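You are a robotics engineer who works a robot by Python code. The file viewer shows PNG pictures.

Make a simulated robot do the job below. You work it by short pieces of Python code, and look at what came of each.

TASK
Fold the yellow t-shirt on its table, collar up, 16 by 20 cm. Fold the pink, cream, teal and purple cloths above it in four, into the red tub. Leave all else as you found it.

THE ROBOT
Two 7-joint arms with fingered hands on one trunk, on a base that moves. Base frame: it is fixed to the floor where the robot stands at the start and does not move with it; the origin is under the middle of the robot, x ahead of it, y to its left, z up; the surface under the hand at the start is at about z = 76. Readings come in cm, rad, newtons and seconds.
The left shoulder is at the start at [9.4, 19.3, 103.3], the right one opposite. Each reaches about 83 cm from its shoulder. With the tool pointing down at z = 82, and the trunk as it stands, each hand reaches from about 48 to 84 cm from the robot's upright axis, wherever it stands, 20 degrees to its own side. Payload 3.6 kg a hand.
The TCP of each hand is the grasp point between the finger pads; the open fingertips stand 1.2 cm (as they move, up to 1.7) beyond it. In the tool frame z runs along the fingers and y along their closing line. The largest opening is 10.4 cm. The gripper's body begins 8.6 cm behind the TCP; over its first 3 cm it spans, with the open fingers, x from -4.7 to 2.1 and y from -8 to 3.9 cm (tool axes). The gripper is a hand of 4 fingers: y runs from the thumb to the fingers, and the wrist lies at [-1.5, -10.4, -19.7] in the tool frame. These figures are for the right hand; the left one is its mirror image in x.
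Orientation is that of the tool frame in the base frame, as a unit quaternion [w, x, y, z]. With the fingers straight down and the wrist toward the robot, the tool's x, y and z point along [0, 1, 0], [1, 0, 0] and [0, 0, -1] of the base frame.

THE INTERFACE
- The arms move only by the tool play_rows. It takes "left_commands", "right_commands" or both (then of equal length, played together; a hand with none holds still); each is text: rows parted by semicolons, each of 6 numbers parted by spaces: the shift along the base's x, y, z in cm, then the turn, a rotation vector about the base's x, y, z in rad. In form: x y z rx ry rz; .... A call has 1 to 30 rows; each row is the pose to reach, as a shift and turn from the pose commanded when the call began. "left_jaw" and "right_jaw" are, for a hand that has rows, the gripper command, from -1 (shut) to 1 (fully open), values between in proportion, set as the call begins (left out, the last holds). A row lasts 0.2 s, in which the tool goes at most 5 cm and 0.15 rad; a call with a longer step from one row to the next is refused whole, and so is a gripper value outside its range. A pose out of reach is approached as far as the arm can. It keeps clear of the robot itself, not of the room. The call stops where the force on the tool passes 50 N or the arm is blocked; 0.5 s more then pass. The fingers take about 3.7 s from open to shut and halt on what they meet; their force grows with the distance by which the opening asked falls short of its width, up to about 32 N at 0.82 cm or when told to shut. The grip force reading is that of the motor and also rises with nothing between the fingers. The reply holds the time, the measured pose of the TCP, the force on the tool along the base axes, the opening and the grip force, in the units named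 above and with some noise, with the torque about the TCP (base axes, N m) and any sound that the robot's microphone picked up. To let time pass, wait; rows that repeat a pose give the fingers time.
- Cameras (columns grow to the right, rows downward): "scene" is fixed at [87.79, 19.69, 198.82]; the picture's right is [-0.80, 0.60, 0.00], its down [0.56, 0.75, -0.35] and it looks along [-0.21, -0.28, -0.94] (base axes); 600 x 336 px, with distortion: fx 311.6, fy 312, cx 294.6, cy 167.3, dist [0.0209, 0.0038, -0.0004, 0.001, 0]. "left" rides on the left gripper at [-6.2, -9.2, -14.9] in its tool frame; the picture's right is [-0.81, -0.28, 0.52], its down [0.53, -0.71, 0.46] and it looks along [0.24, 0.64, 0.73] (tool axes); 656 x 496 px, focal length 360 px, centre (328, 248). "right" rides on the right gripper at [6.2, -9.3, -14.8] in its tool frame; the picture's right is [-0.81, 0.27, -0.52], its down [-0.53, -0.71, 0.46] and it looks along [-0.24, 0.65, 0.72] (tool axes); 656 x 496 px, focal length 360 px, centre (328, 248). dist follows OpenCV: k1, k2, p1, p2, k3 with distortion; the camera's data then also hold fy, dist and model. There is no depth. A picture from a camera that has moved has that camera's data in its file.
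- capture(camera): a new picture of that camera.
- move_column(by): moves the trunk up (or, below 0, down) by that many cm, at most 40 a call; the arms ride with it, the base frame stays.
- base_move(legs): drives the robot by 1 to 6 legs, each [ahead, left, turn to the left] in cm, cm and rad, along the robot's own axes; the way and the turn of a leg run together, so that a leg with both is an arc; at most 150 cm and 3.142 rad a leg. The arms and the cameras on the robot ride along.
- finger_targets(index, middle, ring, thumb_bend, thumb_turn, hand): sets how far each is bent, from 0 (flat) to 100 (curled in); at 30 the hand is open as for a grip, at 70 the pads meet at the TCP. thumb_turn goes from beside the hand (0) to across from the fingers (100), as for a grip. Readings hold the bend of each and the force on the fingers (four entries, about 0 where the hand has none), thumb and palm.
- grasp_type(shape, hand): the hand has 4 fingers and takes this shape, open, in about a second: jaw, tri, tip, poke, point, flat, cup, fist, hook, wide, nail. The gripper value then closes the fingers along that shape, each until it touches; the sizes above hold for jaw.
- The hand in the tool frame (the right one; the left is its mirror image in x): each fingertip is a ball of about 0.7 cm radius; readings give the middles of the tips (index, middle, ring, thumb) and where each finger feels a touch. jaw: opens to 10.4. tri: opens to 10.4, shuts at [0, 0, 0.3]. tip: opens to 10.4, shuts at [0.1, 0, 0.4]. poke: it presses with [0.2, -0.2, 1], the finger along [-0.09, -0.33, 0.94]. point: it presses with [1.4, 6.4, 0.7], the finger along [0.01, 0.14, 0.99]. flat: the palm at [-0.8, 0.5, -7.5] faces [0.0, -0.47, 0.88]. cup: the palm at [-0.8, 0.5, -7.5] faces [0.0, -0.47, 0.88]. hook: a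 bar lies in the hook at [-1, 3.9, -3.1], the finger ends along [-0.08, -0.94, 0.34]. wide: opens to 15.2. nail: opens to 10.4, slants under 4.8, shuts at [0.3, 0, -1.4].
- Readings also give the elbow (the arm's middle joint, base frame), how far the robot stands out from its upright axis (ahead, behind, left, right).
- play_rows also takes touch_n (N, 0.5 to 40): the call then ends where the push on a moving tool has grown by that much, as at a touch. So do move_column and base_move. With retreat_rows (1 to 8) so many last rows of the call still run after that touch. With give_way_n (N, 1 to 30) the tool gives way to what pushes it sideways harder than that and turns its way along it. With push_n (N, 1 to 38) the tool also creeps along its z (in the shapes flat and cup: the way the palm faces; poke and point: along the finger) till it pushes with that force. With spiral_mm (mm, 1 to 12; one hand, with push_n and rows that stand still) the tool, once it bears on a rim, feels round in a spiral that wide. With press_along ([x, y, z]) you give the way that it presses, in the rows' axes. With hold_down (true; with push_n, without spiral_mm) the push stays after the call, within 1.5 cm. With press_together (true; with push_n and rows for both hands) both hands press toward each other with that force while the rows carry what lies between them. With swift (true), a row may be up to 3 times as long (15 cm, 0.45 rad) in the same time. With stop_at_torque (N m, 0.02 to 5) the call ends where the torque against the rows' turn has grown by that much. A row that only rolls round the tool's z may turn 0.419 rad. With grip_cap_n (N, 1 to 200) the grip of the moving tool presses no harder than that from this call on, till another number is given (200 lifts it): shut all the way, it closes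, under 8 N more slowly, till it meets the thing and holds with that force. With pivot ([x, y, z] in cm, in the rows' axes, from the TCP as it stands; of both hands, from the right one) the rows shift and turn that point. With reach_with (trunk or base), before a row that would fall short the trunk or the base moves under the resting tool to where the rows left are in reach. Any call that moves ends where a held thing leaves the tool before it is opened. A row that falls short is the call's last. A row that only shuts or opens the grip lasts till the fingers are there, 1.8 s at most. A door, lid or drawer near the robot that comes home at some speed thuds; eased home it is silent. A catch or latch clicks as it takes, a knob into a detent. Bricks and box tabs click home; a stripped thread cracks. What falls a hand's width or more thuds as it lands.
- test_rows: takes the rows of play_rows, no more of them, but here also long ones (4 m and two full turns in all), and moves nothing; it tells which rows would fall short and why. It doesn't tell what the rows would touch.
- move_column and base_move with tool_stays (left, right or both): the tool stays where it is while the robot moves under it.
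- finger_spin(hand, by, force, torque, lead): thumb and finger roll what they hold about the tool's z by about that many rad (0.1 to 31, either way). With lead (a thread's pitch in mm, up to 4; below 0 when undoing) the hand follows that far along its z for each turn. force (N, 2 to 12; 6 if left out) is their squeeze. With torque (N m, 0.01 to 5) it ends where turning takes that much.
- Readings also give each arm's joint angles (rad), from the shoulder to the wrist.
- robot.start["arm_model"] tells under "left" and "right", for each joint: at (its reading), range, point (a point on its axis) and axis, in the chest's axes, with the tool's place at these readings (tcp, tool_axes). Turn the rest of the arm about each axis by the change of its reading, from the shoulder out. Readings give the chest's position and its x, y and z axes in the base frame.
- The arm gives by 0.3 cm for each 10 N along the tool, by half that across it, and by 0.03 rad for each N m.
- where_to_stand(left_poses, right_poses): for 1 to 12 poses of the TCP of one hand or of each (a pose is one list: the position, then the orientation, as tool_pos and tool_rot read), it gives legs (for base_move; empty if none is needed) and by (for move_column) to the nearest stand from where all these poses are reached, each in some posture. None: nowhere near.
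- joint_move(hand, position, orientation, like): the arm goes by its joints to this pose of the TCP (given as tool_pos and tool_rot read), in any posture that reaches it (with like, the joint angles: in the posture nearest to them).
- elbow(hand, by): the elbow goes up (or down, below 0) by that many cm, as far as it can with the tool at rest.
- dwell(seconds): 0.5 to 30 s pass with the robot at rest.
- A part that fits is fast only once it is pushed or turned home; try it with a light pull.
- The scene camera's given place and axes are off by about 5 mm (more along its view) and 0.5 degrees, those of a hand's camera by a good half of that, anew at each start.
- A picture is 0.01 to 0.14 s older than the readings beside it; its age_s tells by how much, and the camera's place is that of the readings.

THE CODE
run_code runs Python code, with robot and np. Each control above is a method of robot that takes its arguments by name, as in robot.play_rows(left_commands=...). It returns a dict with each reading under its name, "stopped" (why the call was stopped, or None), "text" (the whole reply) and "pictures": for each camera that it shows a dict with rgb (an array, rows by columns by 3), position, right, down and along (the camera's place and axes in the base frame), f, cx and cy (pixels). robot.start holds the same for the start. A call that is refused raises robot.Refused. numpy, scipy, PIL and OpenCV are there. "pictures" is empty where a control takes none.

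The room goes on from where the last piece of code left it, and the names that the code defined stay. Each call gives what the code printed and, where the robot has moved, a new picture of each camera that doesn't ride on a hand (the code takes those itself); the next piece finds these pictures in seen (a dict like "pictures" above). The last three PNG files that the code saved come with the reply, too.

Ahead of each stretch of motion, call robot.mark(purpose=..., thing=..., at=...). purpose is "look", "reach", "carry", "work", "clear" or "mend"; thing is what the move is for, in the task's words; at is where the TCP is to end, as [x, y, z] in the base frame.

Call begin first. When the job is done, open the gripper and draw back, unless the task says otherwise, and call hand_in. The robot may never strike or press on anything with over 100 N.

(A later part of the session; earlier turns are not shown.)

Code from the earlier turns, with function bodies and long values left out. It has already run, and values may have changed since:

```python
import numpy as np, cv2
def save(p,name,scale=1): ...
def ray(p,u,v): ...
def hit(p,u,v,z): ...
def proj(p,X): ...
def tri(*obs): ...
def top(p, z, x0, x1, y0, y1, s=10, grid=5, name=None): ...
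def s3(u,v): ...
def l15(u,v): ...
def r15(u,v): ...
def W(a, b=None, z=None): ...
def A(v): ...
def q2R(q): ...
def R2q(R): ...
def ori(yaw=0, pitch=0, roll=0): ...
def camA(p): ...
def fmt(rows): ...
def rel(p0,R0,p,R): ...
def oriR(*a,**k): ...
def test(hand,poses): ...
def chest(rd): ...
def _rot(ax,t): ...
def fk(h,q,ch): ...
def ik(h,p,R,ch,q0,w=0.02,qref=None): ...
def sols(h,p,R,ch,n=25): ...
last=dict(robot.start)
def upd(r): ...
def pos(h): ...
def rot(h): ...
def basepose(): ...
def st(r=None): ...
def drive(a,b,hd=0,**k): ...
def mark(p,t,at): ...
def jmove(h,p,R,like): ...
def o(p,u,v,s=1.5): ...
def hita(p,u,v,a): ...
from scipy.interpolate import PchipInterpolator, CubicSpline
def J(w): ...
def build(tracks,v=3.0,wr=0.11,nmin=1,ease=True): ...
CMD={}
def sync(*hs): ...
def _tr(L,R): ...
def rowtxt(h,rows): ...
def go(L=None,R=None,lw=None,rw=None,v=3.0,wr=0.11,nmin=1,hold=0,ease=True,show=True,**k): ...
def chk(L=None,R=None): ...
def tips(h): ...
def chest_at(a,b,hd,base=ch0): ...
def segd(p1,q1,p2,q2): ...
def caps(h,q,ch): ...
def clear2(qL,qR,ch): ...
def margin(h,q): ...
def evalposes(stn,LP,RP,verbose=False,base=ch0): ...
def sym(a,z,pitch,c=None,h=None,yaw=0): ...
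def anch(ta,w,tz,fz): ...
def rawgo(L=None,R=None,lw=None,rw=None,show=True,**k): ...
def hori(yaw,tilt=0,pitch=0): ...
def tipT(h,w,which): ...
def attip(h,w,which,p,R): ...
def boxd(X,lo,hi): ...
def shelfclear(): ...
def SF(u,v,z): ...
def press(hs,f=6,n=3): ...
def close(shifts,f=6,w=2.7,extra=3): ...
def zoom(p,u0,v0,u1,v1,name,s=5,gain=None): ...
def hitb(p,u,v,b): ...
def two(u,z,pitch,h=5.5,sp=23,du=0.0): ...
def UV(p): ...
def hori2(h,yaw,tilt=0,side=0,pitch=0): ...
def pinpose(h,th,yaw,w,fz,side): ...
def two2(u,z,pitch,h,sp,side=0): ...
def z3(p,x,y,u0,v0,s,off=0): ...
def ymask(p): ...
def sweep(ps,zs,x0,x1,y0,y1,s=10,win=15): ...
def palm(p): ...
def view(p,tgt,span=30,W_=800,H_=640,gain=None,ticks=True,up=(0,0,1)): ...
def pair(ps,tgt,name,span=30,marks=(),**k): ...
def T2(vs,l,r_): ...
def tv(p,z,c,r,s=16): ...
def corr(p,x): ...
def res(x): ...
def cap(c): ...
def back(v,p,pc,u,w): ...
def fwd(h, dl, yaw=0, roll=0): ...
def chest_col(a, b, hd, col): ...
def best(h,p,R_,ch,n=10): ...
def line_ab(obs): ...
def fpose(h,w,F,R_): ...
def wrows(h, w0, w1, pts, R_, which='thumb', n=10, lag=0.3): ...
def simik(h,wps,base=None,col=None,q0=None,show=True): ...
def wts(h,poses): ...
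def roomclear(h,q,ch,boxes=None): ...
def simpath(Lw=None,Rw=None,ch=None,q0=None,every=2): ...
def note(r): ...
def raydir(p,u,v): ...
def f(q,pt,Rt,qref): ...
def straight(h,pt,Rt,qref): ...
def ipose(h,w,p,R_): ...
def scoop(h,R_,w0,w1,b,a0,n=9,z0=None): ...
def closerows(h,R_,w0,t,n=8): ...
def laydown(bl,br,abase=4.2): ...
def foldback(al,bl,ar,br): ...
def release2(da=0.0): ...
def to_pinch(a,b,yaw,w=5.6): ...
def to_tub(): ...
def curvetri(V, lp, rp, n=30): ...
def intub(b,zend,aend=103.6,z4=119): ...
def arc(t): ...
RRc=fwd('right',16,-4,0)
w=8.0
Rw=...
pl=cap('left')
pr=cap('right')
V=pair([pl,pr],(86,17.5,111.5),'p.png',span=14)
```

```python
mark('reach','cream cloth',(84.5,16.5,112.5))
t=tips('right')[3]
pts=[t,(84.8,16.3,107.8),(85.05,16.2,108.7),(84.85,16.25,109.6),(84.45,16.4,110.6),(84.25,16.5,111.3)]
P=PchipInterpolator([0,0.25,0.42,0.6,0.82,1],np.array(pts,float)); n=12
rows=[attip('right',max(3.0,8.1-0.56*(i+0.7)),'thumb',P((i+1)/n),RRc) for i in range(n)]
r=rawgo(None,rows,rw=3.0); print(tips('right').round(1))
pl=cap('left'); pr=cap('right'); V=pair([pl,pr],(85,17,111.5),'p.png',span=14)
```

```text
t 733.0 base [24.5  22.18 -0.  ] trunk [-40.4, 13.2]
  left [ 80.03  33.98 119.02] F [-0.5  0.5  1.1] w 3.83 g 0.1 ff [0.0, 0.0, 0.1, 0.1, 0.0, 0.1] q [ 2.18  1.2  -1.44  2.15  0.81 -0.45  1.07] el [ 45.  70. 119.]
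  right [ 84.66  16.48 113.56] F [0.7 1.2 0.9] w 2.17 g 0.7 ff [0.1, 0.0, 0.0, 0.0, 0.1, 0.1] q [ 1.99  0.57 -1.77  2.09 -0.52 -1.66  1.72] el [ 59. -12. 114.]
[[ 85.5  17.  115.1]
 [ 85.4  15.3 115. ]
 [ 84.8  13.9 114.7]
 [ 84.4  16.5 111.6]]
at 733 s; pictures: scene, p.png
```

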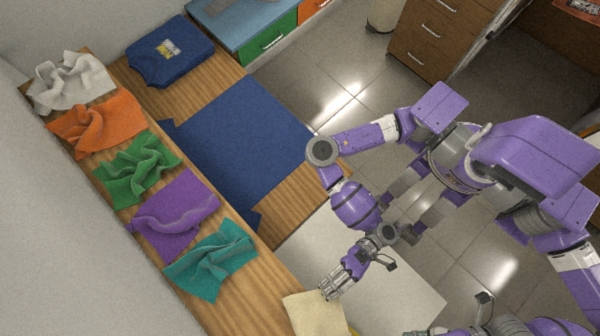

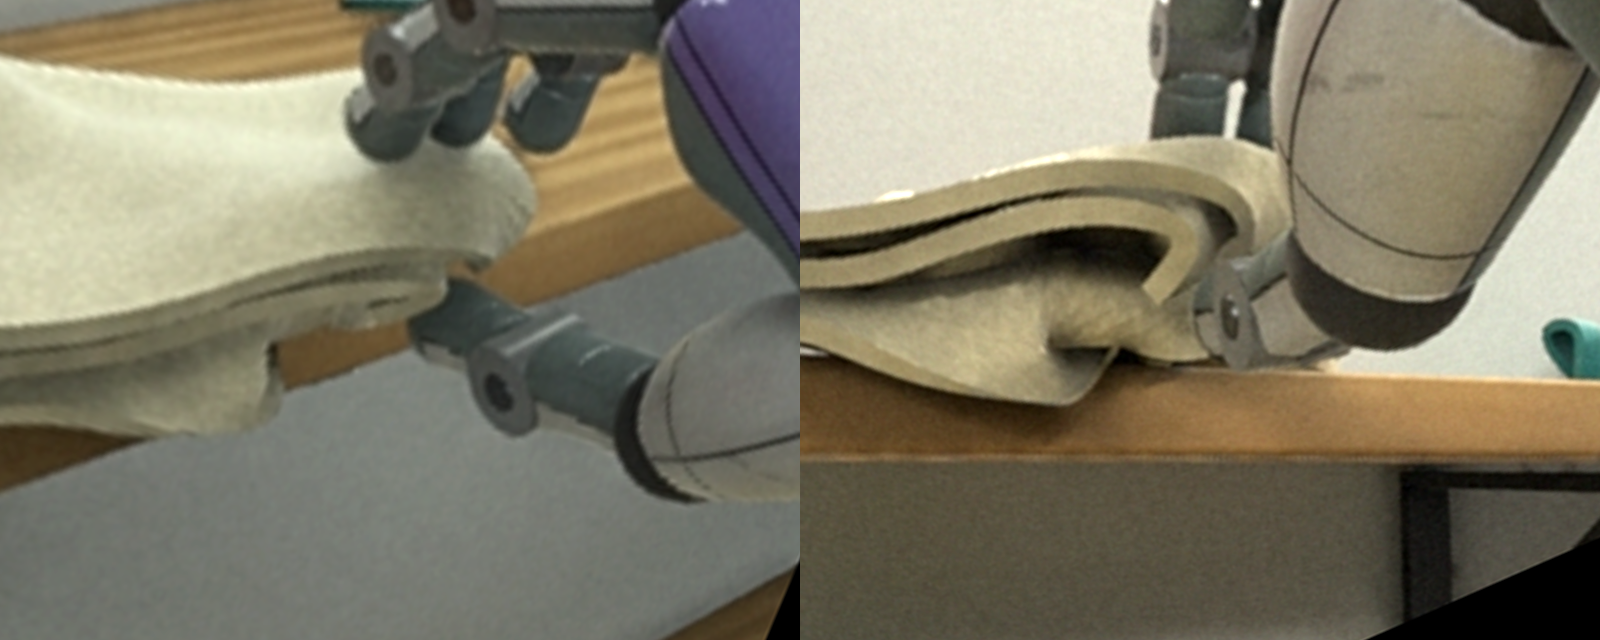

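```python
rows=[attip('right',3.0,'thumb',(84.25-1.7*t,16.5-0.2*t,111.3+0.5*t),RRc) for t in np.linspace(0.2,1,5)]
r=rawgo(None,rows); print(tips('right').round(1))
pl=cap('left'); pr=cap('right'); V=pair([pl,pr],(84,17,112),'p.png',span=12)
```

```text
STOPPED: stopped in row 5 (right hand): the held thing left the tool; the commanded pose is now the measured one
t 734.3 base [24.5  22.18 -0.  ] trunk [-40.4, 13.2]
  left [ 80.03  33.97 119.02] F [-0.2  0.2  0.7] w 3.83 g 0.1 ff [0.0, 0.1, 0.0, 0.1, 0.0, 0.0] q [ 2.17  1.2  -1.44  2.15  0.8  -0.45  1.07] el [ 45.  70. 119.]
  right [ 82.98  16.28 114.06] F [0.7 1.2 0.8] w 2.92 g 0.0 ff [0.0, 0.0, 0.0, 0.0, 0.0, 0.1] q [ 2.    0.59 -1.78  2.15 -0.52 -1.71  1.7 ] el [ 58. -12. 115.]
[[ 83.9  16.8 116. ]
 [ 83.9  15.1 116.1]
 [ 83.3  13.6 116.1]
 [ 82.6  16.3 111.8]]
at 734 s; pictures: scene, p.png
```

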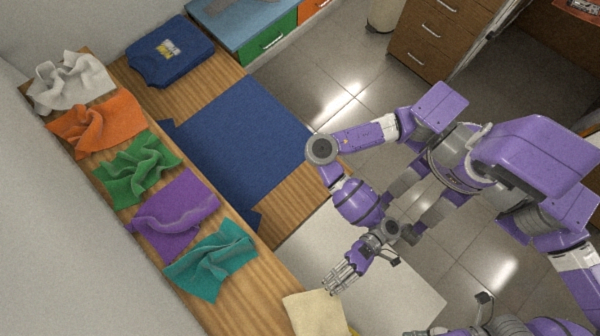

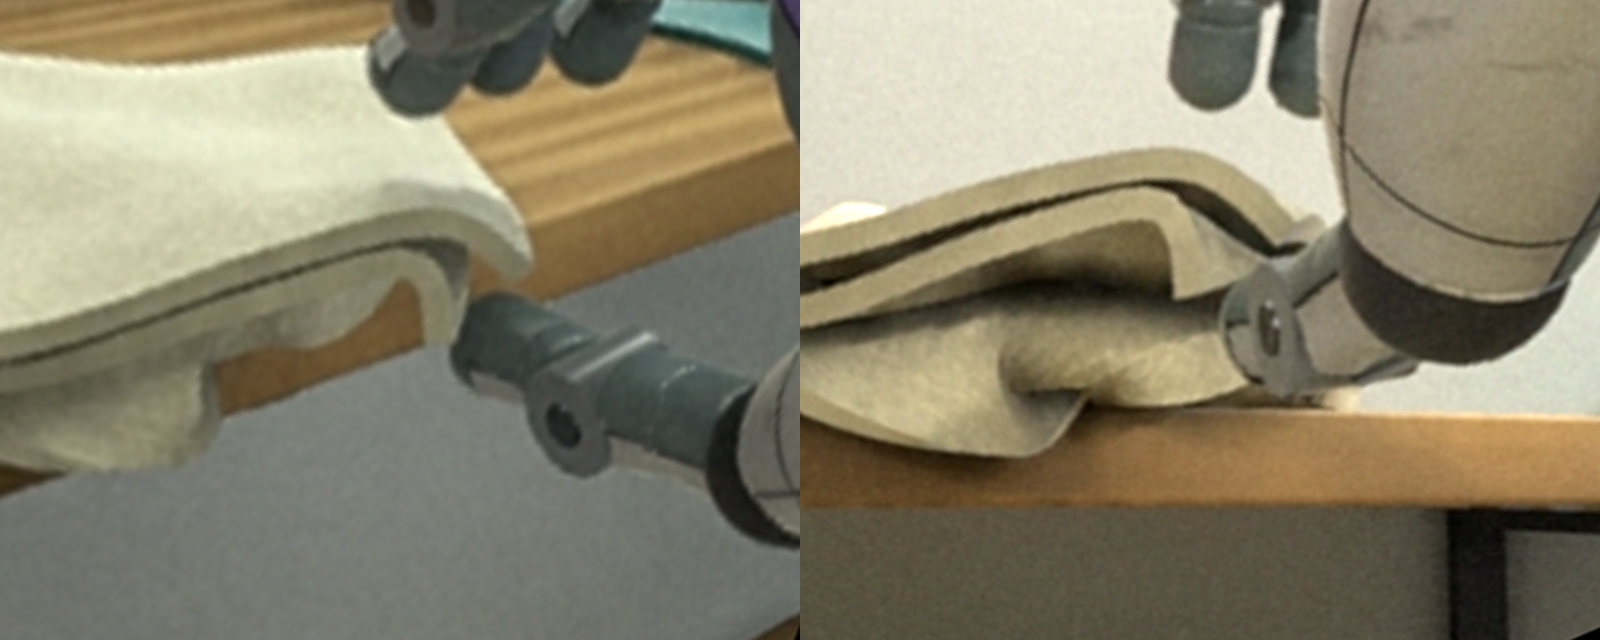

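```python
print('C1',T2(V,(522,272),(1296,243)),'C2',T2(V,(436,343),(1182,296)))
e=curvetri(V,[(500,245),(470,224),(430,210),(380,222)],[(1300,235),(1265,195),(1220,160),(1170,147),(1120,153),(1060,172)])
V2=pair([pl,pr],(83,16,113),'p.png',span=7,marks=[tips('right')[3]])
```

```text
C1 (array([ 82.3,  16.2, 112.9]), [0.01, 0.01]) C2 (array([ 82.6,  17.7, 112.2]), [0.05, 0.05])
(500, 245) [1245.  176.] (array([ 81.9,  17.1, 113.7]), [0.0, 0.0])
(470, 224) [1217.  159.] (array([ 82.2,  17.4, 114. ]), [0.0, 0.0])
(430, 210) [1180.  148.] (array([ 82.6,  17.8, 114.2]), [0.0, 0.0])
(380, 222) [1123.  152.] (array([ 82.9,  18.6, 114.2]), [0.0, 0.0])
at 734 s; pictures: p.png
```

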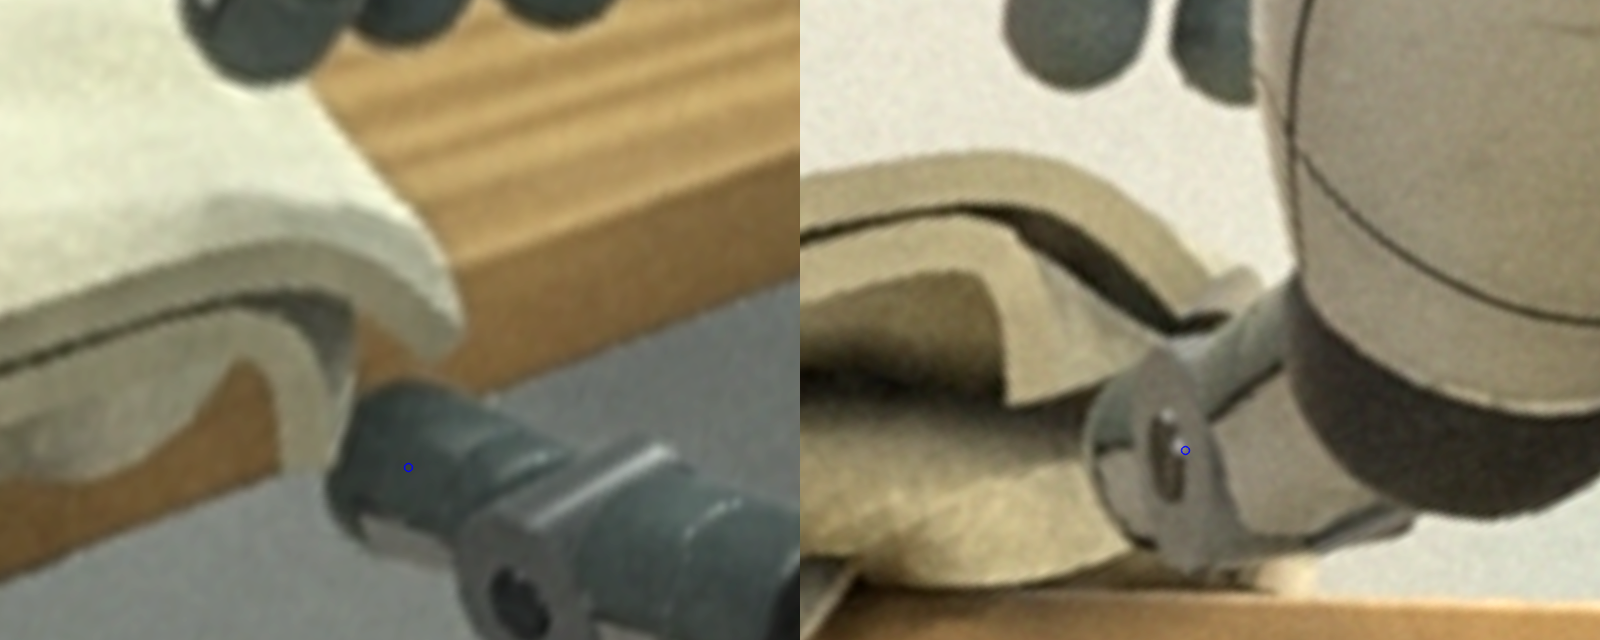

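```python
rows=[attip('right',3.0,'thumb',(82.6+1.35*t,16.3+0.2*t,111.8-0.15*t),RRc) for t in np.linspace(0.25,1,4)]
r=rawgo(None,rows); print(tips('right').round(1))
pl=cap('left'); pr=cap('right'); V=pair([pl,pr],(83.5,16.5,112.8),'p.png',span=9,marks=[tips('right')[3]])
```

```text
t 735.4 base [24.5  22.18 -0.  ] trunk [-40.4, 13.2]
  left [ 80.04  33.98 119.02] F [-0.4  0.2  0.3] w 3.83 g 0.1 ff [0.0, 0.0, 0.0, 0.0, 0.1, 0.0] q [ 2.17  1.2  -1.44  2.15  0.8  -0.45  1.07] el [ 45.  70. 119.]
  right [ 84.26  16.46 113.91] F [0.2 1.1 0.8] w 3.12 g 0.2 ff [0.1, 0.0, 0.0, 0.0, 0.1, 0.0] q [ 1.99  0.58 -1.76  2.1  -0.52 -1.67  1.71] el [ 59. -12. 115.]
[[ 85.2  17.  116. ]
 [ 85.2  15.3 116. ]
 [ 84.7  13.7 116.1]
 [ 83.9  16.5 111.6]]
at 735 s; pictures: scene, p.png
```

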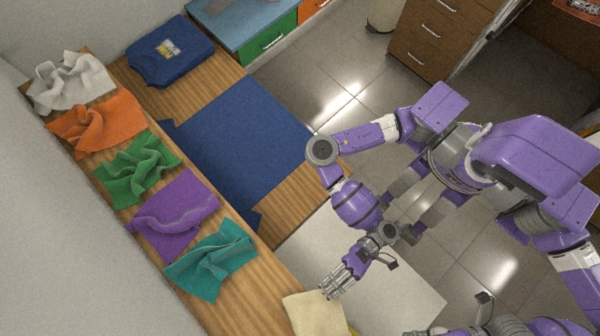

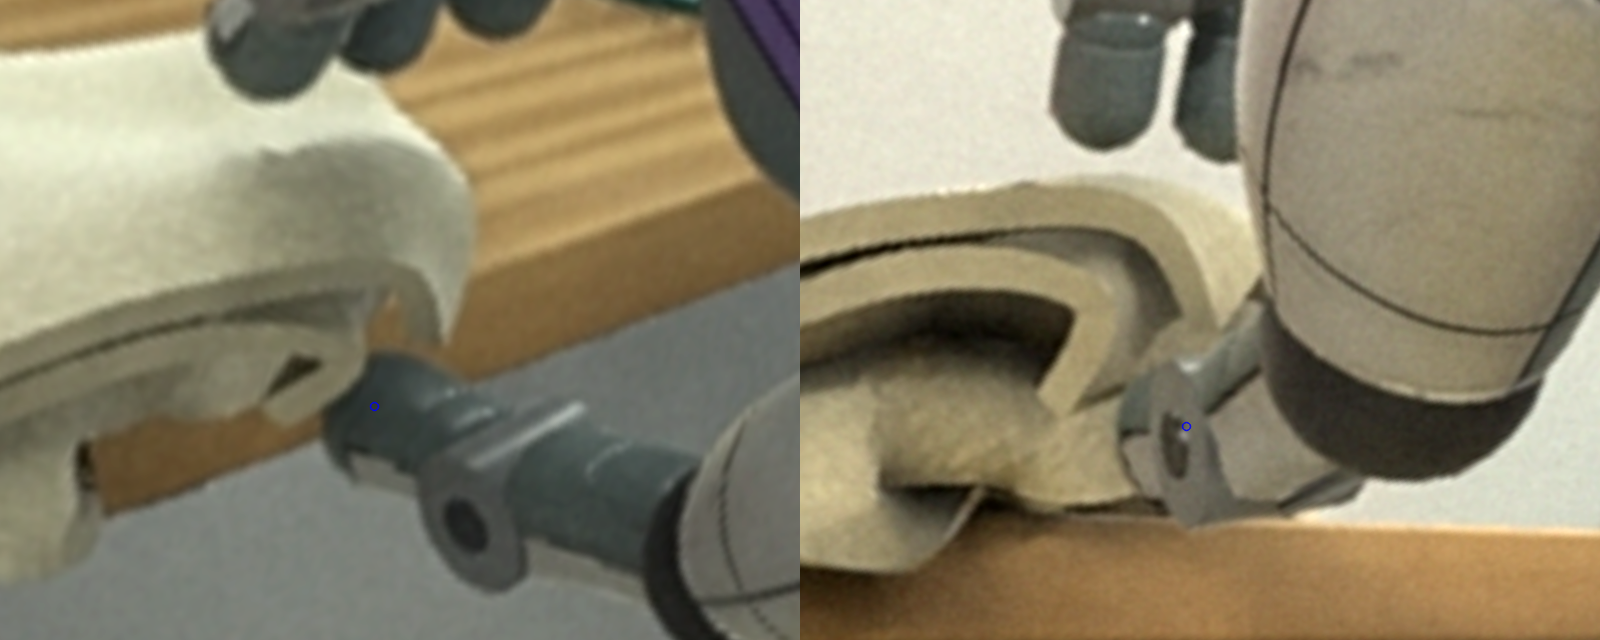

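```python
rows=[attip('right',max(0.3,3.0-0.56*(i+0.7)),'thumb',(83.95-0.85*min(1,(i+1)/3),16.5+0.15*min(1,(i+1)/3),111.65+0.3*min(1,(i+1)/3)),RRc) for i in range(9)]
r=rawgo(None,rows,rw=0,grip_cap_n=9); print(last['right_fingertips'])
pl=cap('left'); pr=cap('right'); V=pair([pl,pr],(83.5,16.5,112.8),'p.png',span=9)
```

```text
t 737.7 base [24.5  22.18 -0.  ] trunk [-40.4, 13.2]
  left [ 80.03  33.97 119.02] F [-0.2  0.4  0.3] w 3.83 g 0.0 ff [0.0, 0.0, 0.1, 0.0, 0.0, 0.0] q [ 2.17  1.2  -1.44  2.15  0.8  -0.45  1.07] el [ 45.  70. 119.]
  right [ 83.11  16.68 112.93] F [0.6 1.1 1. ] w 0.0 g 9.4 ff [0.0, 0.0, 0.0, 0.1, 0.1, 0.1] q [ 1.96  0.57 -1.78  2.13 -0.55 -1.71  1.7 ] el [ 59. -12. 114.]
[[0.58, 0.54, 0.46], [-1.07, 0.11, 0.5], [-2.84, -0.02, -0.01], [-0.1, -1.19, 0.49]]
at 738 s; pictures: scene, p.png
```

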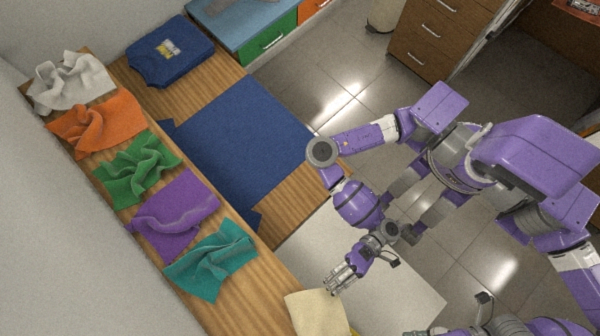

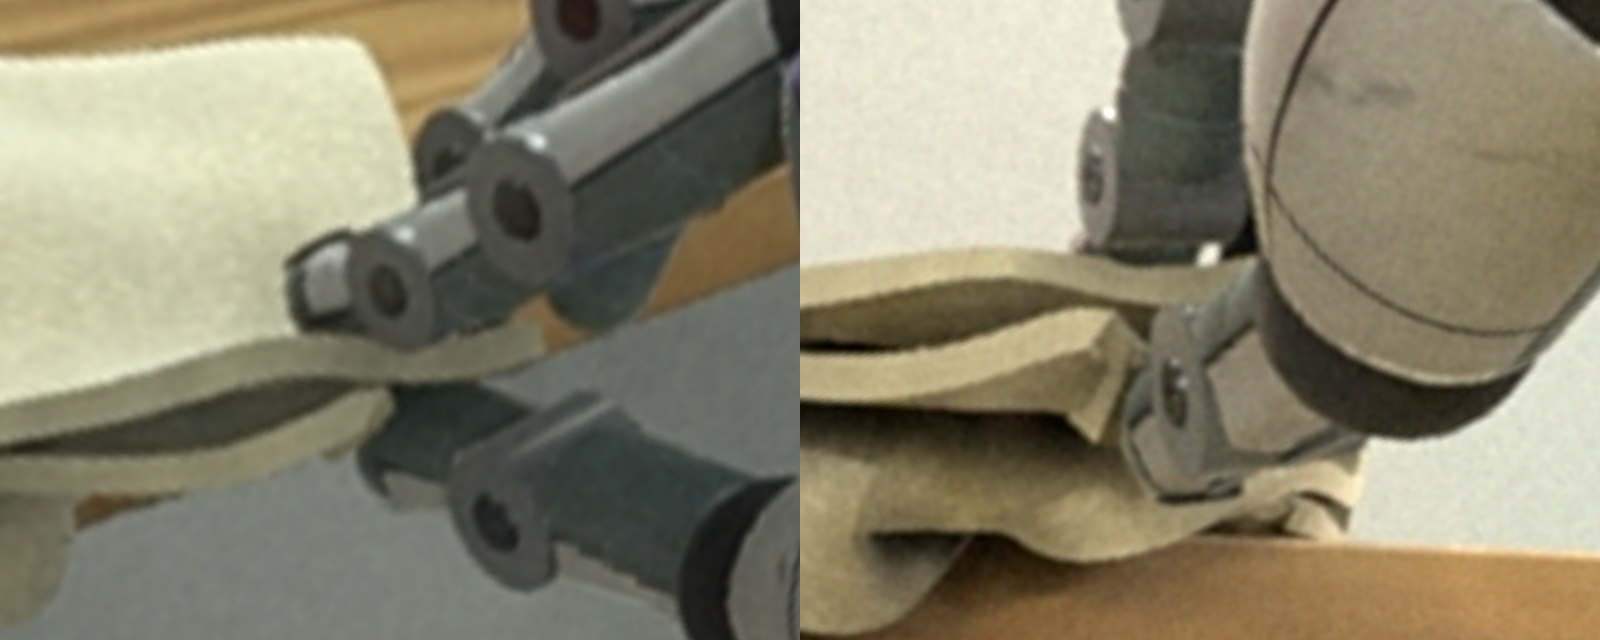

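```python
mark('carry','cream cloth',(84,15,143))
Rw=[((85,16.8,119),fwd('right',17,-3,0)),((87.5,16.5,129),fwd('right',18,0,0)),((87,16,138),fwd('right',20,2,0)),((84,15,143),fwd('right',22,2,0))]
r=chk(None,Rw); simpath(None,Rw,every=4)
if 'every row' in r['text']:
    r=go(None,Rw,v=2.6); note(r); print(last['right_fingertips'])
    pl=cap('left'); save(pl,'l.png',1.3); pr=cap('right'); save(pr,'r.png',1.3)
```

```text
every row is in reach
right [ 84.  17. 114.] [ 1.99  0.58 -1.75  2.13 -0.52 -1.68  1.69] 0.0 0.0 (4.4, 'shelf', 3)
right [ 87.  17. 128.] [ 2.24  0.62 -1.54  2.01 -0.14 -1.39  1.57] 0.0 0.0 (14.8, 'shelf', 3)
right [ 85.  15. 142.] [ 2.51  0.63 -1.38  1.88  0.31 -1.27  1.33] 0.0 0.0 (26.7, 'tub', 3)
right [ 84.  15. 143.] [ 2.54  0.63 -1.36  1.89  0.36 -1.29  1.31] 0.0 0.0 (28.0, 'tub', 3)
t 741.2 base [24.5  22.18 -0.  ] trunk [-40.4, 13.2]
  left [ 80.04  33.97 119.01] F [-0.7 -0.2  0.7] w 3.83 g 0.0 ff [0.1, 0.1, 0.0, 0.0, 0.0, 0.0] q [ 2.17  1.2  -1.44  2.15  0.8  -0.45  1.07] el [ 45.  70. 119.]
  right [ 84.03  15.04 142.95] F [0.3 0.7 0.6] w 0.0 g 8.7 ff [0.0, 0.0, 0.0, 0.1, 0.1, 0.0] q [ 2.55  0.64 -1.38  1.89  0.36 -1.28  1.32] el [ 54. -13. 130.]
NOTE: ["right joints allow a turn about the tool's z of: [2.094, -1.047]"]
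[[0.6, 0.37, 0.5], [-0.98, 0.22, 0.63], [-2.84, -0.02, -0.01], [-0.1, -1.19, 0.49]]
at 742 s; pictures: scene, l.png, r.png
```

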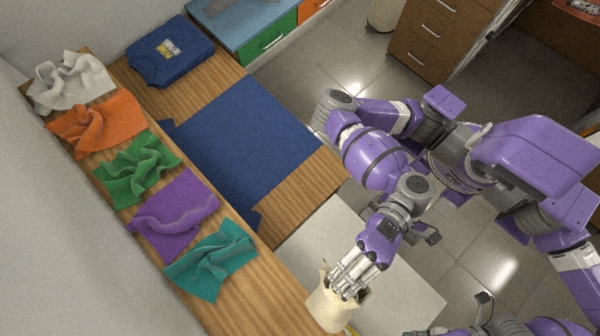

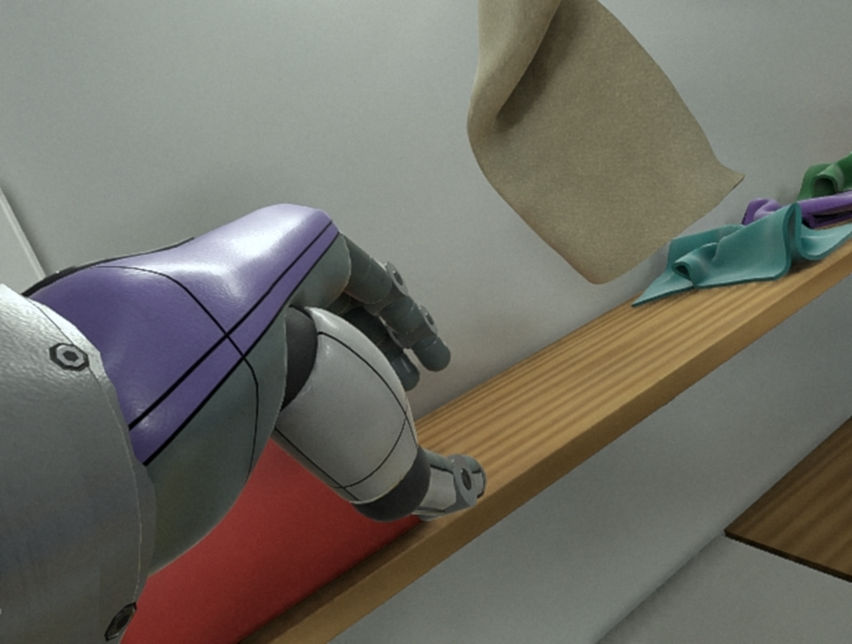

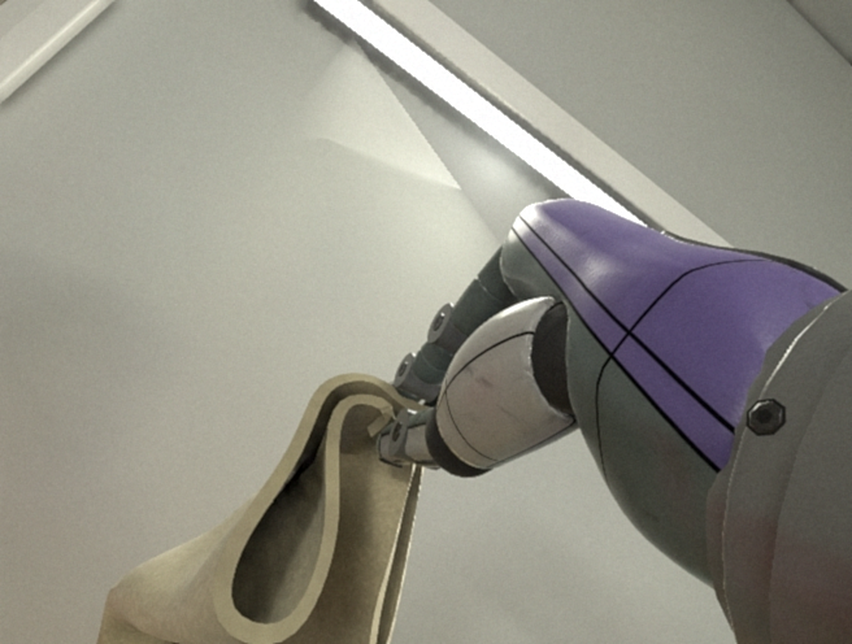

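```python
zoom(pr,230,260,360,400,'z.png',s=6); ps=cap('scene'); zoom(ps,280,240,400,336,'z2.png',s=7)
```

```text
at 746 s; pictures: z.png, z2.png
```

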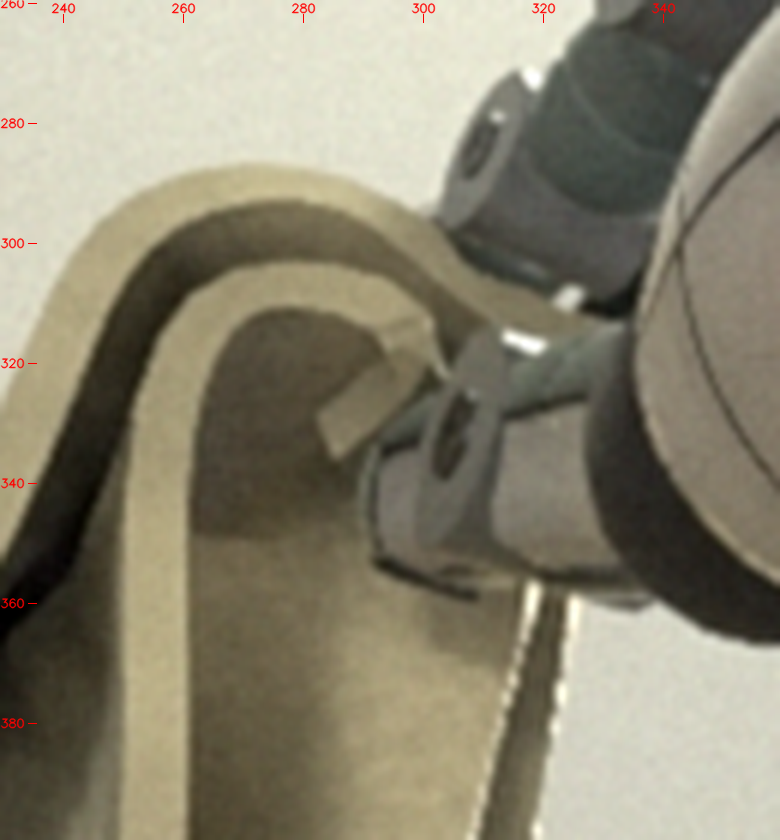

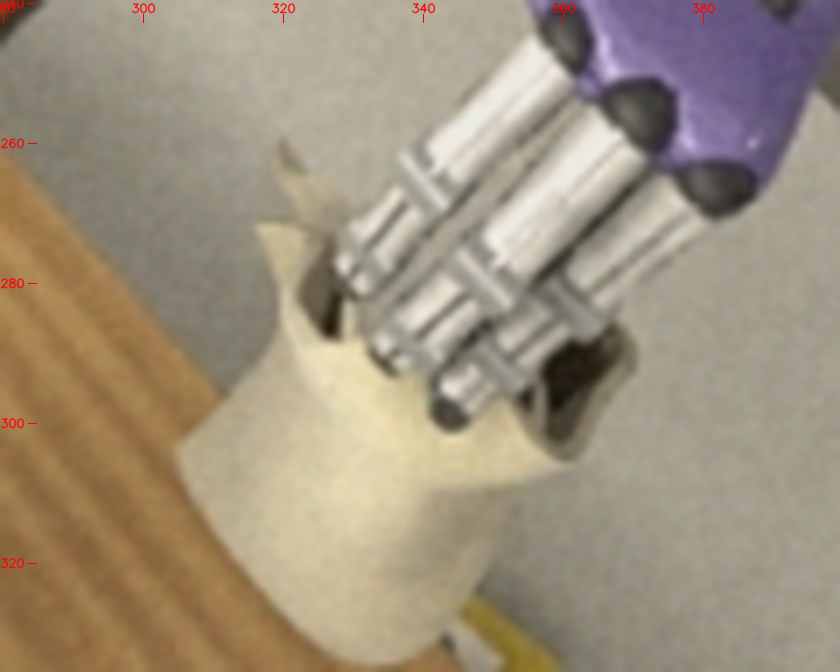

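```python
mark('carry','cream cloth',(64,10,126))
Rw=[((97,15,143),fwd('right',24,0,0))]
r=chk(None,Rw)
if 'every row' in r['text']:
    r=go(None,Rw,v=3.5,show=False)
    r=drive(-10.2,17.7,0); note(r); sync(); st(r)
    Rw=[((63,11,136),fwd('right',27,-3,0)),((64,11,127),fwd('right',30,-6,0))]
    Lw=[((52,30,117),fwd('left',32,-46,38)),((57,28,115),fwd('left',22,-52,64))]
    r=chk(Lw,Rw); simpath(Lw,Rw,every=3)
```

```text
every row is in reach
t 750.3 base [-9.86 17.62 -0.  ] trunk [-40.5, 13.2]
  left [ 46.2   29.52 118.94] F [-0.6  0.4  0.4] w 3.83 g 0.0 ff [0.1, 0.1, 0.1, 0.0, 0.1, 0.0] q [ 2.17  1.2  -1.44  2.15  0.8  -0.45  1.07] el [ 11.  65. 119.]
  right [ 63.26  10.56 142.88] F [0.8 1.2 0.3] w 0.0 g 9.1 ff [0.1, 0.0, 0.1, 0.1, 0.0, 0.1] q [ 2.47  0.42 -1.42  1.32  0.3  -0.95  1.25] el [ 24. -12. 130.]
every row is in reach
left [ 47.  30. 119.] [ 2.13  1.19 -1.41  2.14  0.75 -0.45  1.15] 0.0 0.0 (39.6, 'shelf', 3)
left [ 51.  30. 117.] [ 1.84  1.09 -1.2   2.05  0.4  -0.54  1.61] 0.0 0.0 (35.2, 'shelf', 3)
left [ 55.  29. 116.] [ 1.69  0.94 -1.07  1.93  0.3  -0.62  1.91] 0.0 0.0 (30.9, 'shelf', 3)
left [ 57.  28. 115.] [ 1.64  0.86 -1.03  1.87  0.28 -0.66  2.01] 0.0 0.0 (29.3, 'shelf', 3)
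right [ 63.  11. 142.] [ 2.46  0.42 -1.42  1.33  0.29 -0.97  1.26] 0.0 0.0 (38.5, 'shelf', 3)
right [ 63.  11. 137.] [ 2.4   0.43 -1.45  1.44  0.23 -1.08  1.33] 0.0 0.0 (34.8, 'shelf', 3)
right [ 64.  11. 130.] [ 2.3   0.44 -1.49  1.51  0.14 -1.17  1.42] 0.0 0.0 (30.0, 'shelf', 3)
right [ 64.  11. 127.] [ 2.26  0.44 -1.51  1.52  0.1  -1.19  1.46] 0.0 0.0 (27.8, 'shelf', 3)
at 751 s; pictures: scene
```

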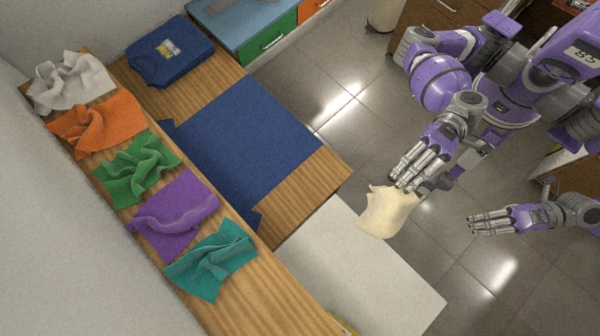

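```python
mark('reach','cream cloth',(57,28,115))
r=go(Lw,Rw,v=3); note(r); print(last['right_fingertips'])
pl=cap('left'); save(pl,'l.png',1.3); pr=cap('right'); save(pr,'r.png',1.3); V=pair([pl,pr],(64,15,118),'p.png',span=24)
```

```text
t 754.2 base [-9.83 17.78  0.  ] trunk [-40.5, 13.2]
  left [ 56.83  28.   115.11] F [-1.1  0.   0.5] w 3.83 g 0.0 ff [0.0, 0.1, 0.0, 0.0, 0.0, 0.1] q [ 1.65  0.86 -1.04  1.87  0.27 -0.66  2.02] el [ 18.  59. 110.]
  right [ 63.74  11.   127.09] F [0.4 1.1 0. ] w 0.0 g 9.3 ff [0.1, 0.1, 0.1, 0.0, 0.0, 0.0] q [ 2.25  0.44 -1.51  1.52  0.1  -1.19  1.46] el [ 26. -12. 123.]
NOTE: ["left joints allow a turn about the tool's z of: [6.109, -2.269]", "right joints allow a turn about the tool's z of: [1.745, -1.047]"]
[[0.6, 0.37, 0.5], [-1.06, 0.23, 0.41], [-2.84, -0.02, -0.01], [-0.1, -1.19, 0.49]]
at 755 s; pictures: scene, l.png, r.png, p.png
```

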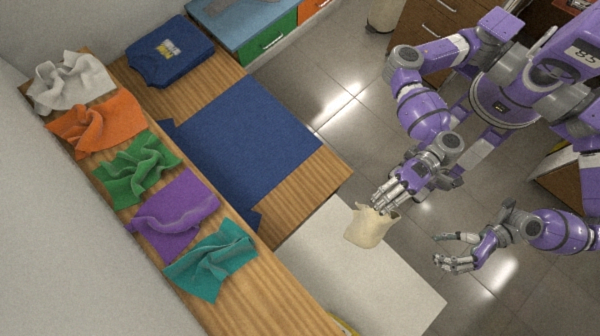

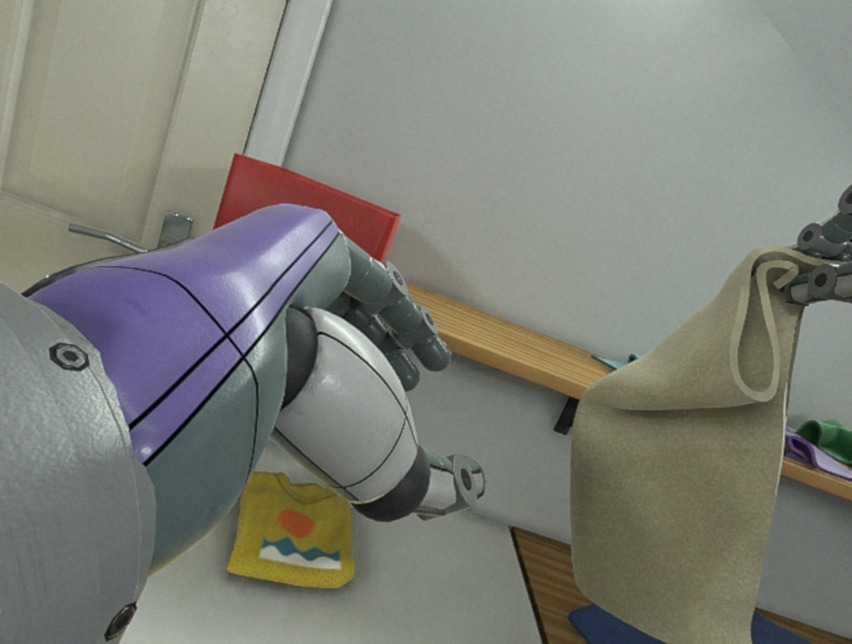

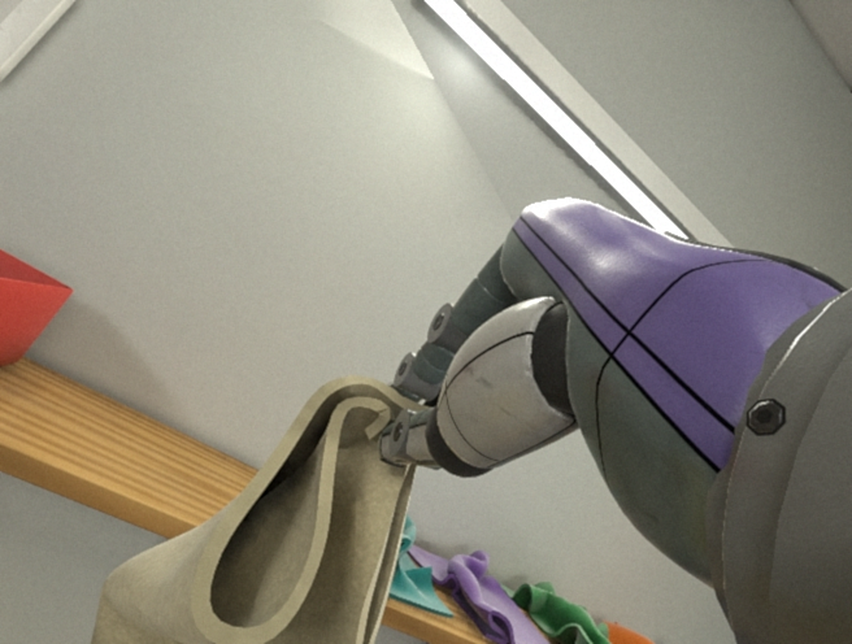

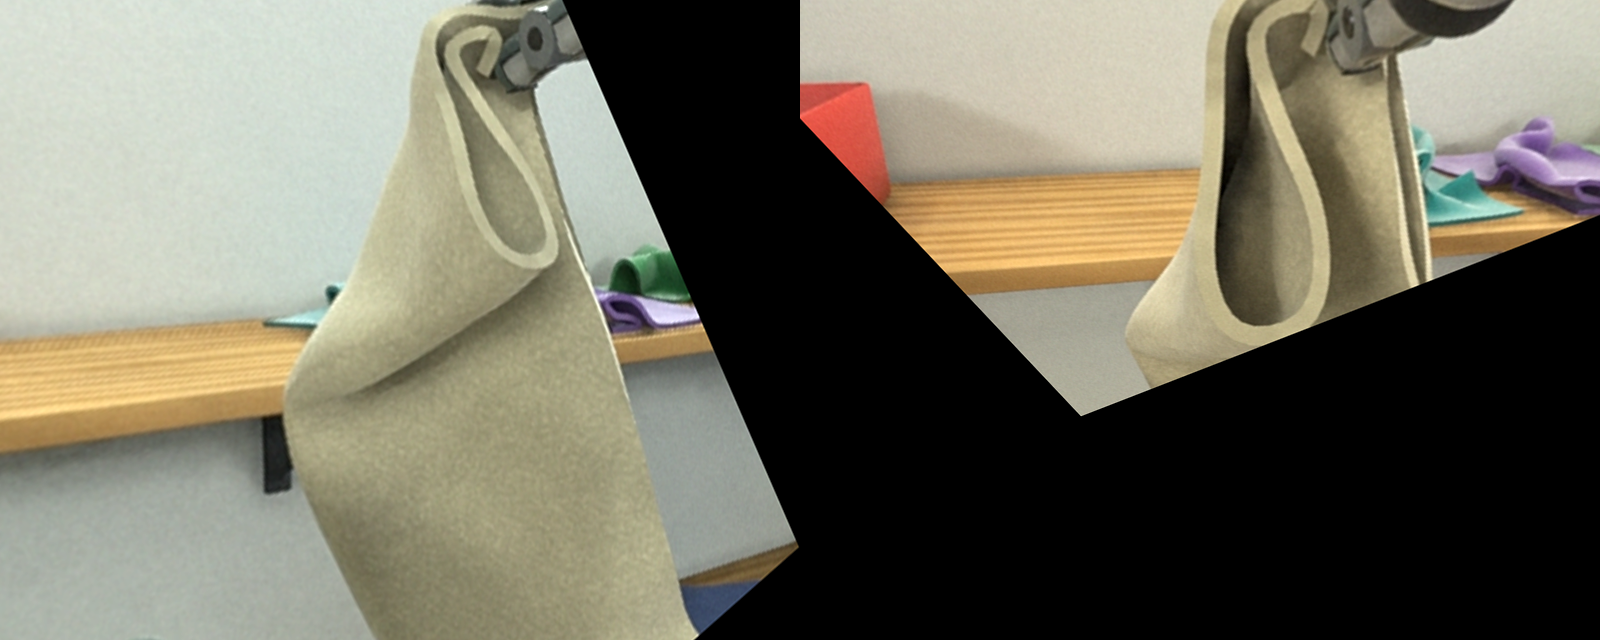

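```python
print('bottom',T2(V,(528,264),(1262,338)))
e=curvetri(V,[(552,240),(535,185),(500,130),(470,85)],[(1290,330),(1318,290),(1320,235),(1302,170),(1275,110),(1256,55)])
e=curvetri(V,[(500,250),(472,195),(452,135),(438,80)],[(1240,335),(1215,300),(1208,240),(1212,170),(1214,100),(1218,40)])
print('tip of cone',T2(V,(286,405),(1127,335)))
```

```text
bottom (array([ 58.6,  14.8, 120.1]), [0.05, 0.05])
(552, 240) [1312.  307.] (array([ 59. ,  13.6, 120.6]), [0.0, 0.0])
(535, 185) [1319.  223.] (array([ 60.3,  13. , 122. ]), [0.0, 0.0])
(500, 130) [1292.  147.] (array([ 61.4,  13.4, 123.5]), [0.0, 0.0])
(470, 85) [1267.   87.] (array([ 62.2,  13.8, 124.8]), [0.01, 0.01])
(500, 250) [1231.  326.] (array([ 58.8,  15.5, 120.4]), [0.01, 0.01])
(472, 195) [1208.  254.] (array([ 59.6,  15.8, 121.8]), [0.0, 0.0])
(452, 135) [1212.  165.] (array([ 61. ,  15.4, 123.3]), [0.0, 0.0])
(438, 80) [1215.   87.] (array([ 62. ,  15.1, 124.9]), [0.0, 0.0])
tip of cone (array([ 68.8,  16.6, 115. ]), [0.32, 0.32])
at 755 s; pictures: none, as the robot has not moved
```

```python
def campos(h,p,R): return np.array(p)+A(R.apply([6.2 if h=='right' else -6.2,-9.3,-14.8]))
G=np.array((61.3,14.7,120.2)); print('right cam',campos('right',*CMD['right']).round(1))
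for dl,yaw in ((-20,-35),(-28,-30),(-15,-45)):
    Rl=fwd('left',dl,yaw,85); z=A(Rl.apply([0,0,1]))
    Lw=[((55,21,114.5),fwd('left',dl/2+5,-42,78)),(G-z*6+[0,-1,0],Rl),(G,Rl)]
    print(dl,yaw,[campos('left',*w_).round(0) for w_ in Lw]); chk(Lw,None); simpath(Lw,None,every=4)
```

```text
right cam [ 47.3  19.  126.3]
-20 -35 [array([ 37.,  23., 117.]), array([ 38.,  18., 118.]), array([ 43.,  16., 120.])]
every row is in reach
left [ 57.  27. 115.] [ 1.6   0.84 -1.01  1.89  0.2  -0.68  2.08] 0.0 0.0 (29.7, 'shelf', 3)
left [ 55.  22. 115.] [ 1.28  0.52 -0.82  1.95 -0.4  -0.89  2.48] 0.0 0.0 (31.3, 'shelf', 3)
left [ 57.  16. 119.] [ 1.28  0.11 -0.78  1.66 -0.9  -0.96  2.86] 0.0 0.0 (29.4, 'shelf', 3)
left [ 61.  15. 120.] [ 1.39  0.03 -0.77  1.45 -0.92 -0.9   2.92] 0.0 0.0 (25.9, 'shelf', 3)
-28 -30 [array([ 37.,  23., 116.]), array([ 38.,  16., 115.]), array([ 43.,  14., 118.])]
left hand would fall short: row 3 (row 3: joint 7 at its end (1 is at the shoulder); short by 3.8 cm and 0.0 rad; another posture of the arm reaches the last pose; with reach_with the robot looks for a place from which the rows are in reach)
left [ 57.  28. 115.] [ 1.6   0.84 -1.01  1.89  0.2  -0.67  2.08] 0.0 0.0 (29.6, 'shelf', 3)
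left [ 55.  23. 115.] [ 1.24  0.51 -0.78  1.94 -0.44 -0.83  2.49] 0.0 0.0 (31.2, 'shelf', 3)
left [ 56.  17. 117.] [ 1.18  0.07 -0.76  1.63 -1.16 -0.93  3.  ] 0.0 0.0 (28.6, 'white', 1)
left [ 61.  15. 120.] [ 1.19 -0.37 -0.29  1.33 -1.57 -0.55  3.  ] 0.1 0.03 (25.9, 'shelf', 3)
-15 -45 [array([ 37.,  23., 118.]), array([ 39.,  22., 120.]), array([ 43.,  19., 122.])]
every row is in reach
left [ 57.  27. 115.] [ 1.6   0.84 -1.01  1.89  0.2  -0.69  2.08] 0.0 0.0 (29.8, 'shelf', 3)
left [ 55.  22. 115.] [ 1.3   0.5  -0.84  1.95 -0.4  -0.95  2.49] 0.0 0.0 (31.4, 'shelf', 3)
left [ 60.  16. 120.] [ 1.39  0.19 -0.77  1.62 -0.59 -0.8   2.74] 0.0 0.0 (27.1, 'shelf', 3)
left [ 61.  15. 120.] [ 1.42  0.15 -0.78  1.54 -0.61 -0.77  2.76] 0.0 0.0 (25.9, 'shelf', 3)
at 759 s; pictures: scene
```

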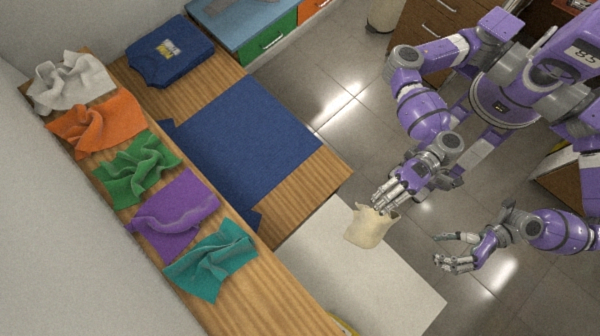

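```python
Rw=[((64,11,127),fwd('right',52,-4,0))]
Rl=fwd('left',5,-35,72)
Lw=[((52.5,20,117.5),Rl)]
print(campos('right',*Rw[0]).round(0),campos('left',*Lw[0]).round(0))
r=chk(Lw,Rw)
if 'every row' in r['text']:
    r=go(Lw,Rw,v=2.5,lw=4.6); note(r); print(last['right_fingertips'])
    pl=cap('left'); pr=cap('right'); V=pair([pl,pr],(61,14,121),'p.png',span=18)
```

```text
[ 48.  18. 133.] [ 34.  19. 122.]
every row is in reach
t 761.6 base [-9.83 17.78  0.  ] trunk [-40.5, 13.2]
  left [ 52.32  19.97 117.64] F [-1.1  0.4  0.8] w 4.42 g 0.1 ff [0.0, 0.1, 0.0, 0.0, 0.0, 0.0] q [ 1.44  0.44 -0.96  2.06 -0.39 -1.32  2.35] el [ 22.  48. 102.]
  right [ 63.82  10.97 127.1 ] F [-0.2  0.4  0.3] w 0.0 g 8.9 ff [0.0, 0.0, 0.1, 0.0, 0.0, 0.0] q [ 2.35  0.36 -1.4   1.28  0.64 -1.19  1.08] el [ 26. -10. 126.]
NOTE: ["left joints allow a turn about the tool's z of: [3.665, -1.92]", "right joints allow a turn about the tool's z of: [1.047, -1.396]"]
[[0.61, 0.44, 0.37], [-0.99, 0.06, 0.53], [-2.84, -0.02, -0.01], [-0.01, -1.33, 0.57]]
at 762 s; pictures: scene, p.png
```

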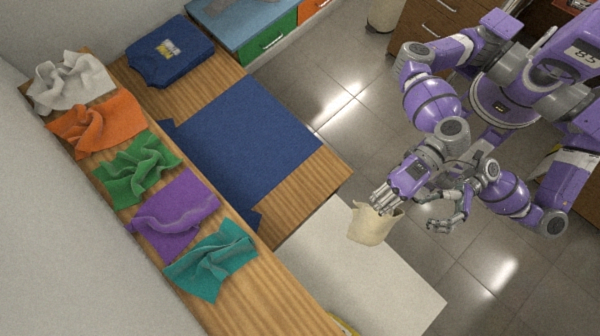

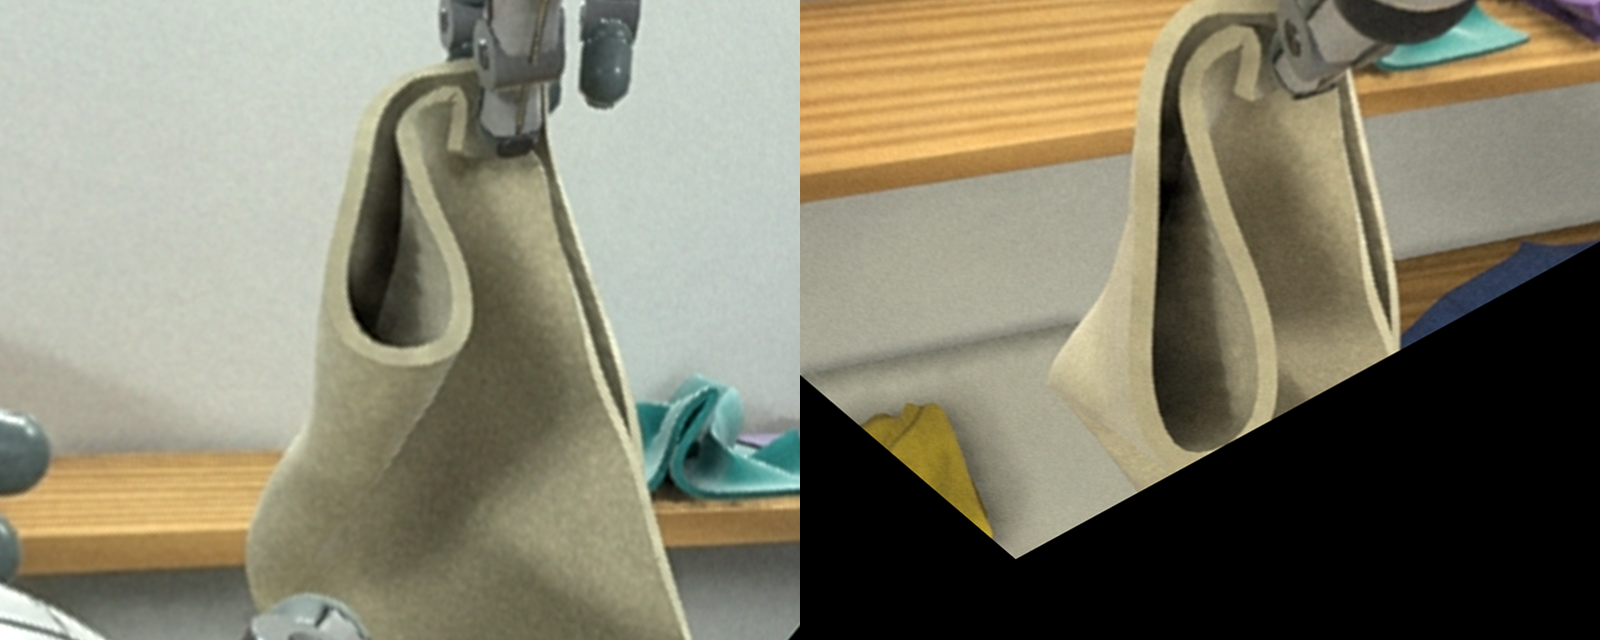

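```python
print('bottom',T2(V,(400,356),(1203,460)))
e=curvetri(V,[(463,310),(447,235)],[(1250,430),(1268,390),(1260,300),(1232,230),(1205,160)])
e=curvetri(V,[(340,290),(345,210)],[(1165,440),(1145,390),(1140,310),(1146,220),(1148,140)])
```

```text
bottom (array([ 57.6,  14.9, 120.4]), [0.14, 0.14])
(463, 310) [1264.  330.] (array([ 60. ,  12.8, 121.2]), [0.02, 0.02])
(447, 235) [1266.  351.] (array([ 57.9,  13.7, 122.8]), [0.0, 0.0])
(340, 290) [1157.  425.] (array([ 57.7,  15.9, 121.7]), [0.0, 0.0])
(345, 210) [1143.  259.] (array([ 60.5,  15.3, 123.4]), [0.0, 0.0])
at 762 s; pictures: none, as the robot has not moved
```

```python
G=np.array((60.2,14.7,120.4)); Rl=fwd('left',8,-24,80)
mark('mend','cream cloth',G)
Lw=[((54.3,15.6,119.6),fwd('left',7,-27,78)),(G,Rl)]
print(campos('left',G,Rl).round(0))
r=chk(Lw,None)
if 'every row' in r['text']:
    r=go(Lw,None,v=1.8,show=False)
    r=rawgo([(G,Rl)]*10,None,lw=0,grip_cap_n=8); print(last['left_fingertips'])
    pl=cap('left'); pr=cap('right'); V=pair([pl,pr],(61,14,122),'p.png',span=16)
```

```text
[ 43.  11. 127.]
every row is in reach
t 768.1 base [-9.83 17.78  0.  ] trunk [-40.5, 13.2]
  left [ 60.06  14.62 120.5 ] F [-0.8  0.4  0.7] w 0.0 g 7.8 ff [0.0, 0.1, 0.1, 0.0, 0.1, 0.0] q [ 1.65  0.06 -0.94  1.55 -0.42 -1.45  2.37] el [ 26.  36. 106.]
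  right [ 63.83  10.96 127.09] F [-0.1  0.6  0.2] w 0.0 g 8.9 ff [0.0, 0.0, 0.0, 0.1, 0.0, 0.0] q [ 2.37  0.36 -1.44  1.28  0.66 -1.18  1.1 ] el [ 26. -10. 127.]
[[-0.64, 0.26, 0.45], [1.07, 0.41, 0.48], [2.73, -0.02, 0.07], [-0.07, -1.51, 0.45]]
at 768 s; pictures: scene, p.png
```

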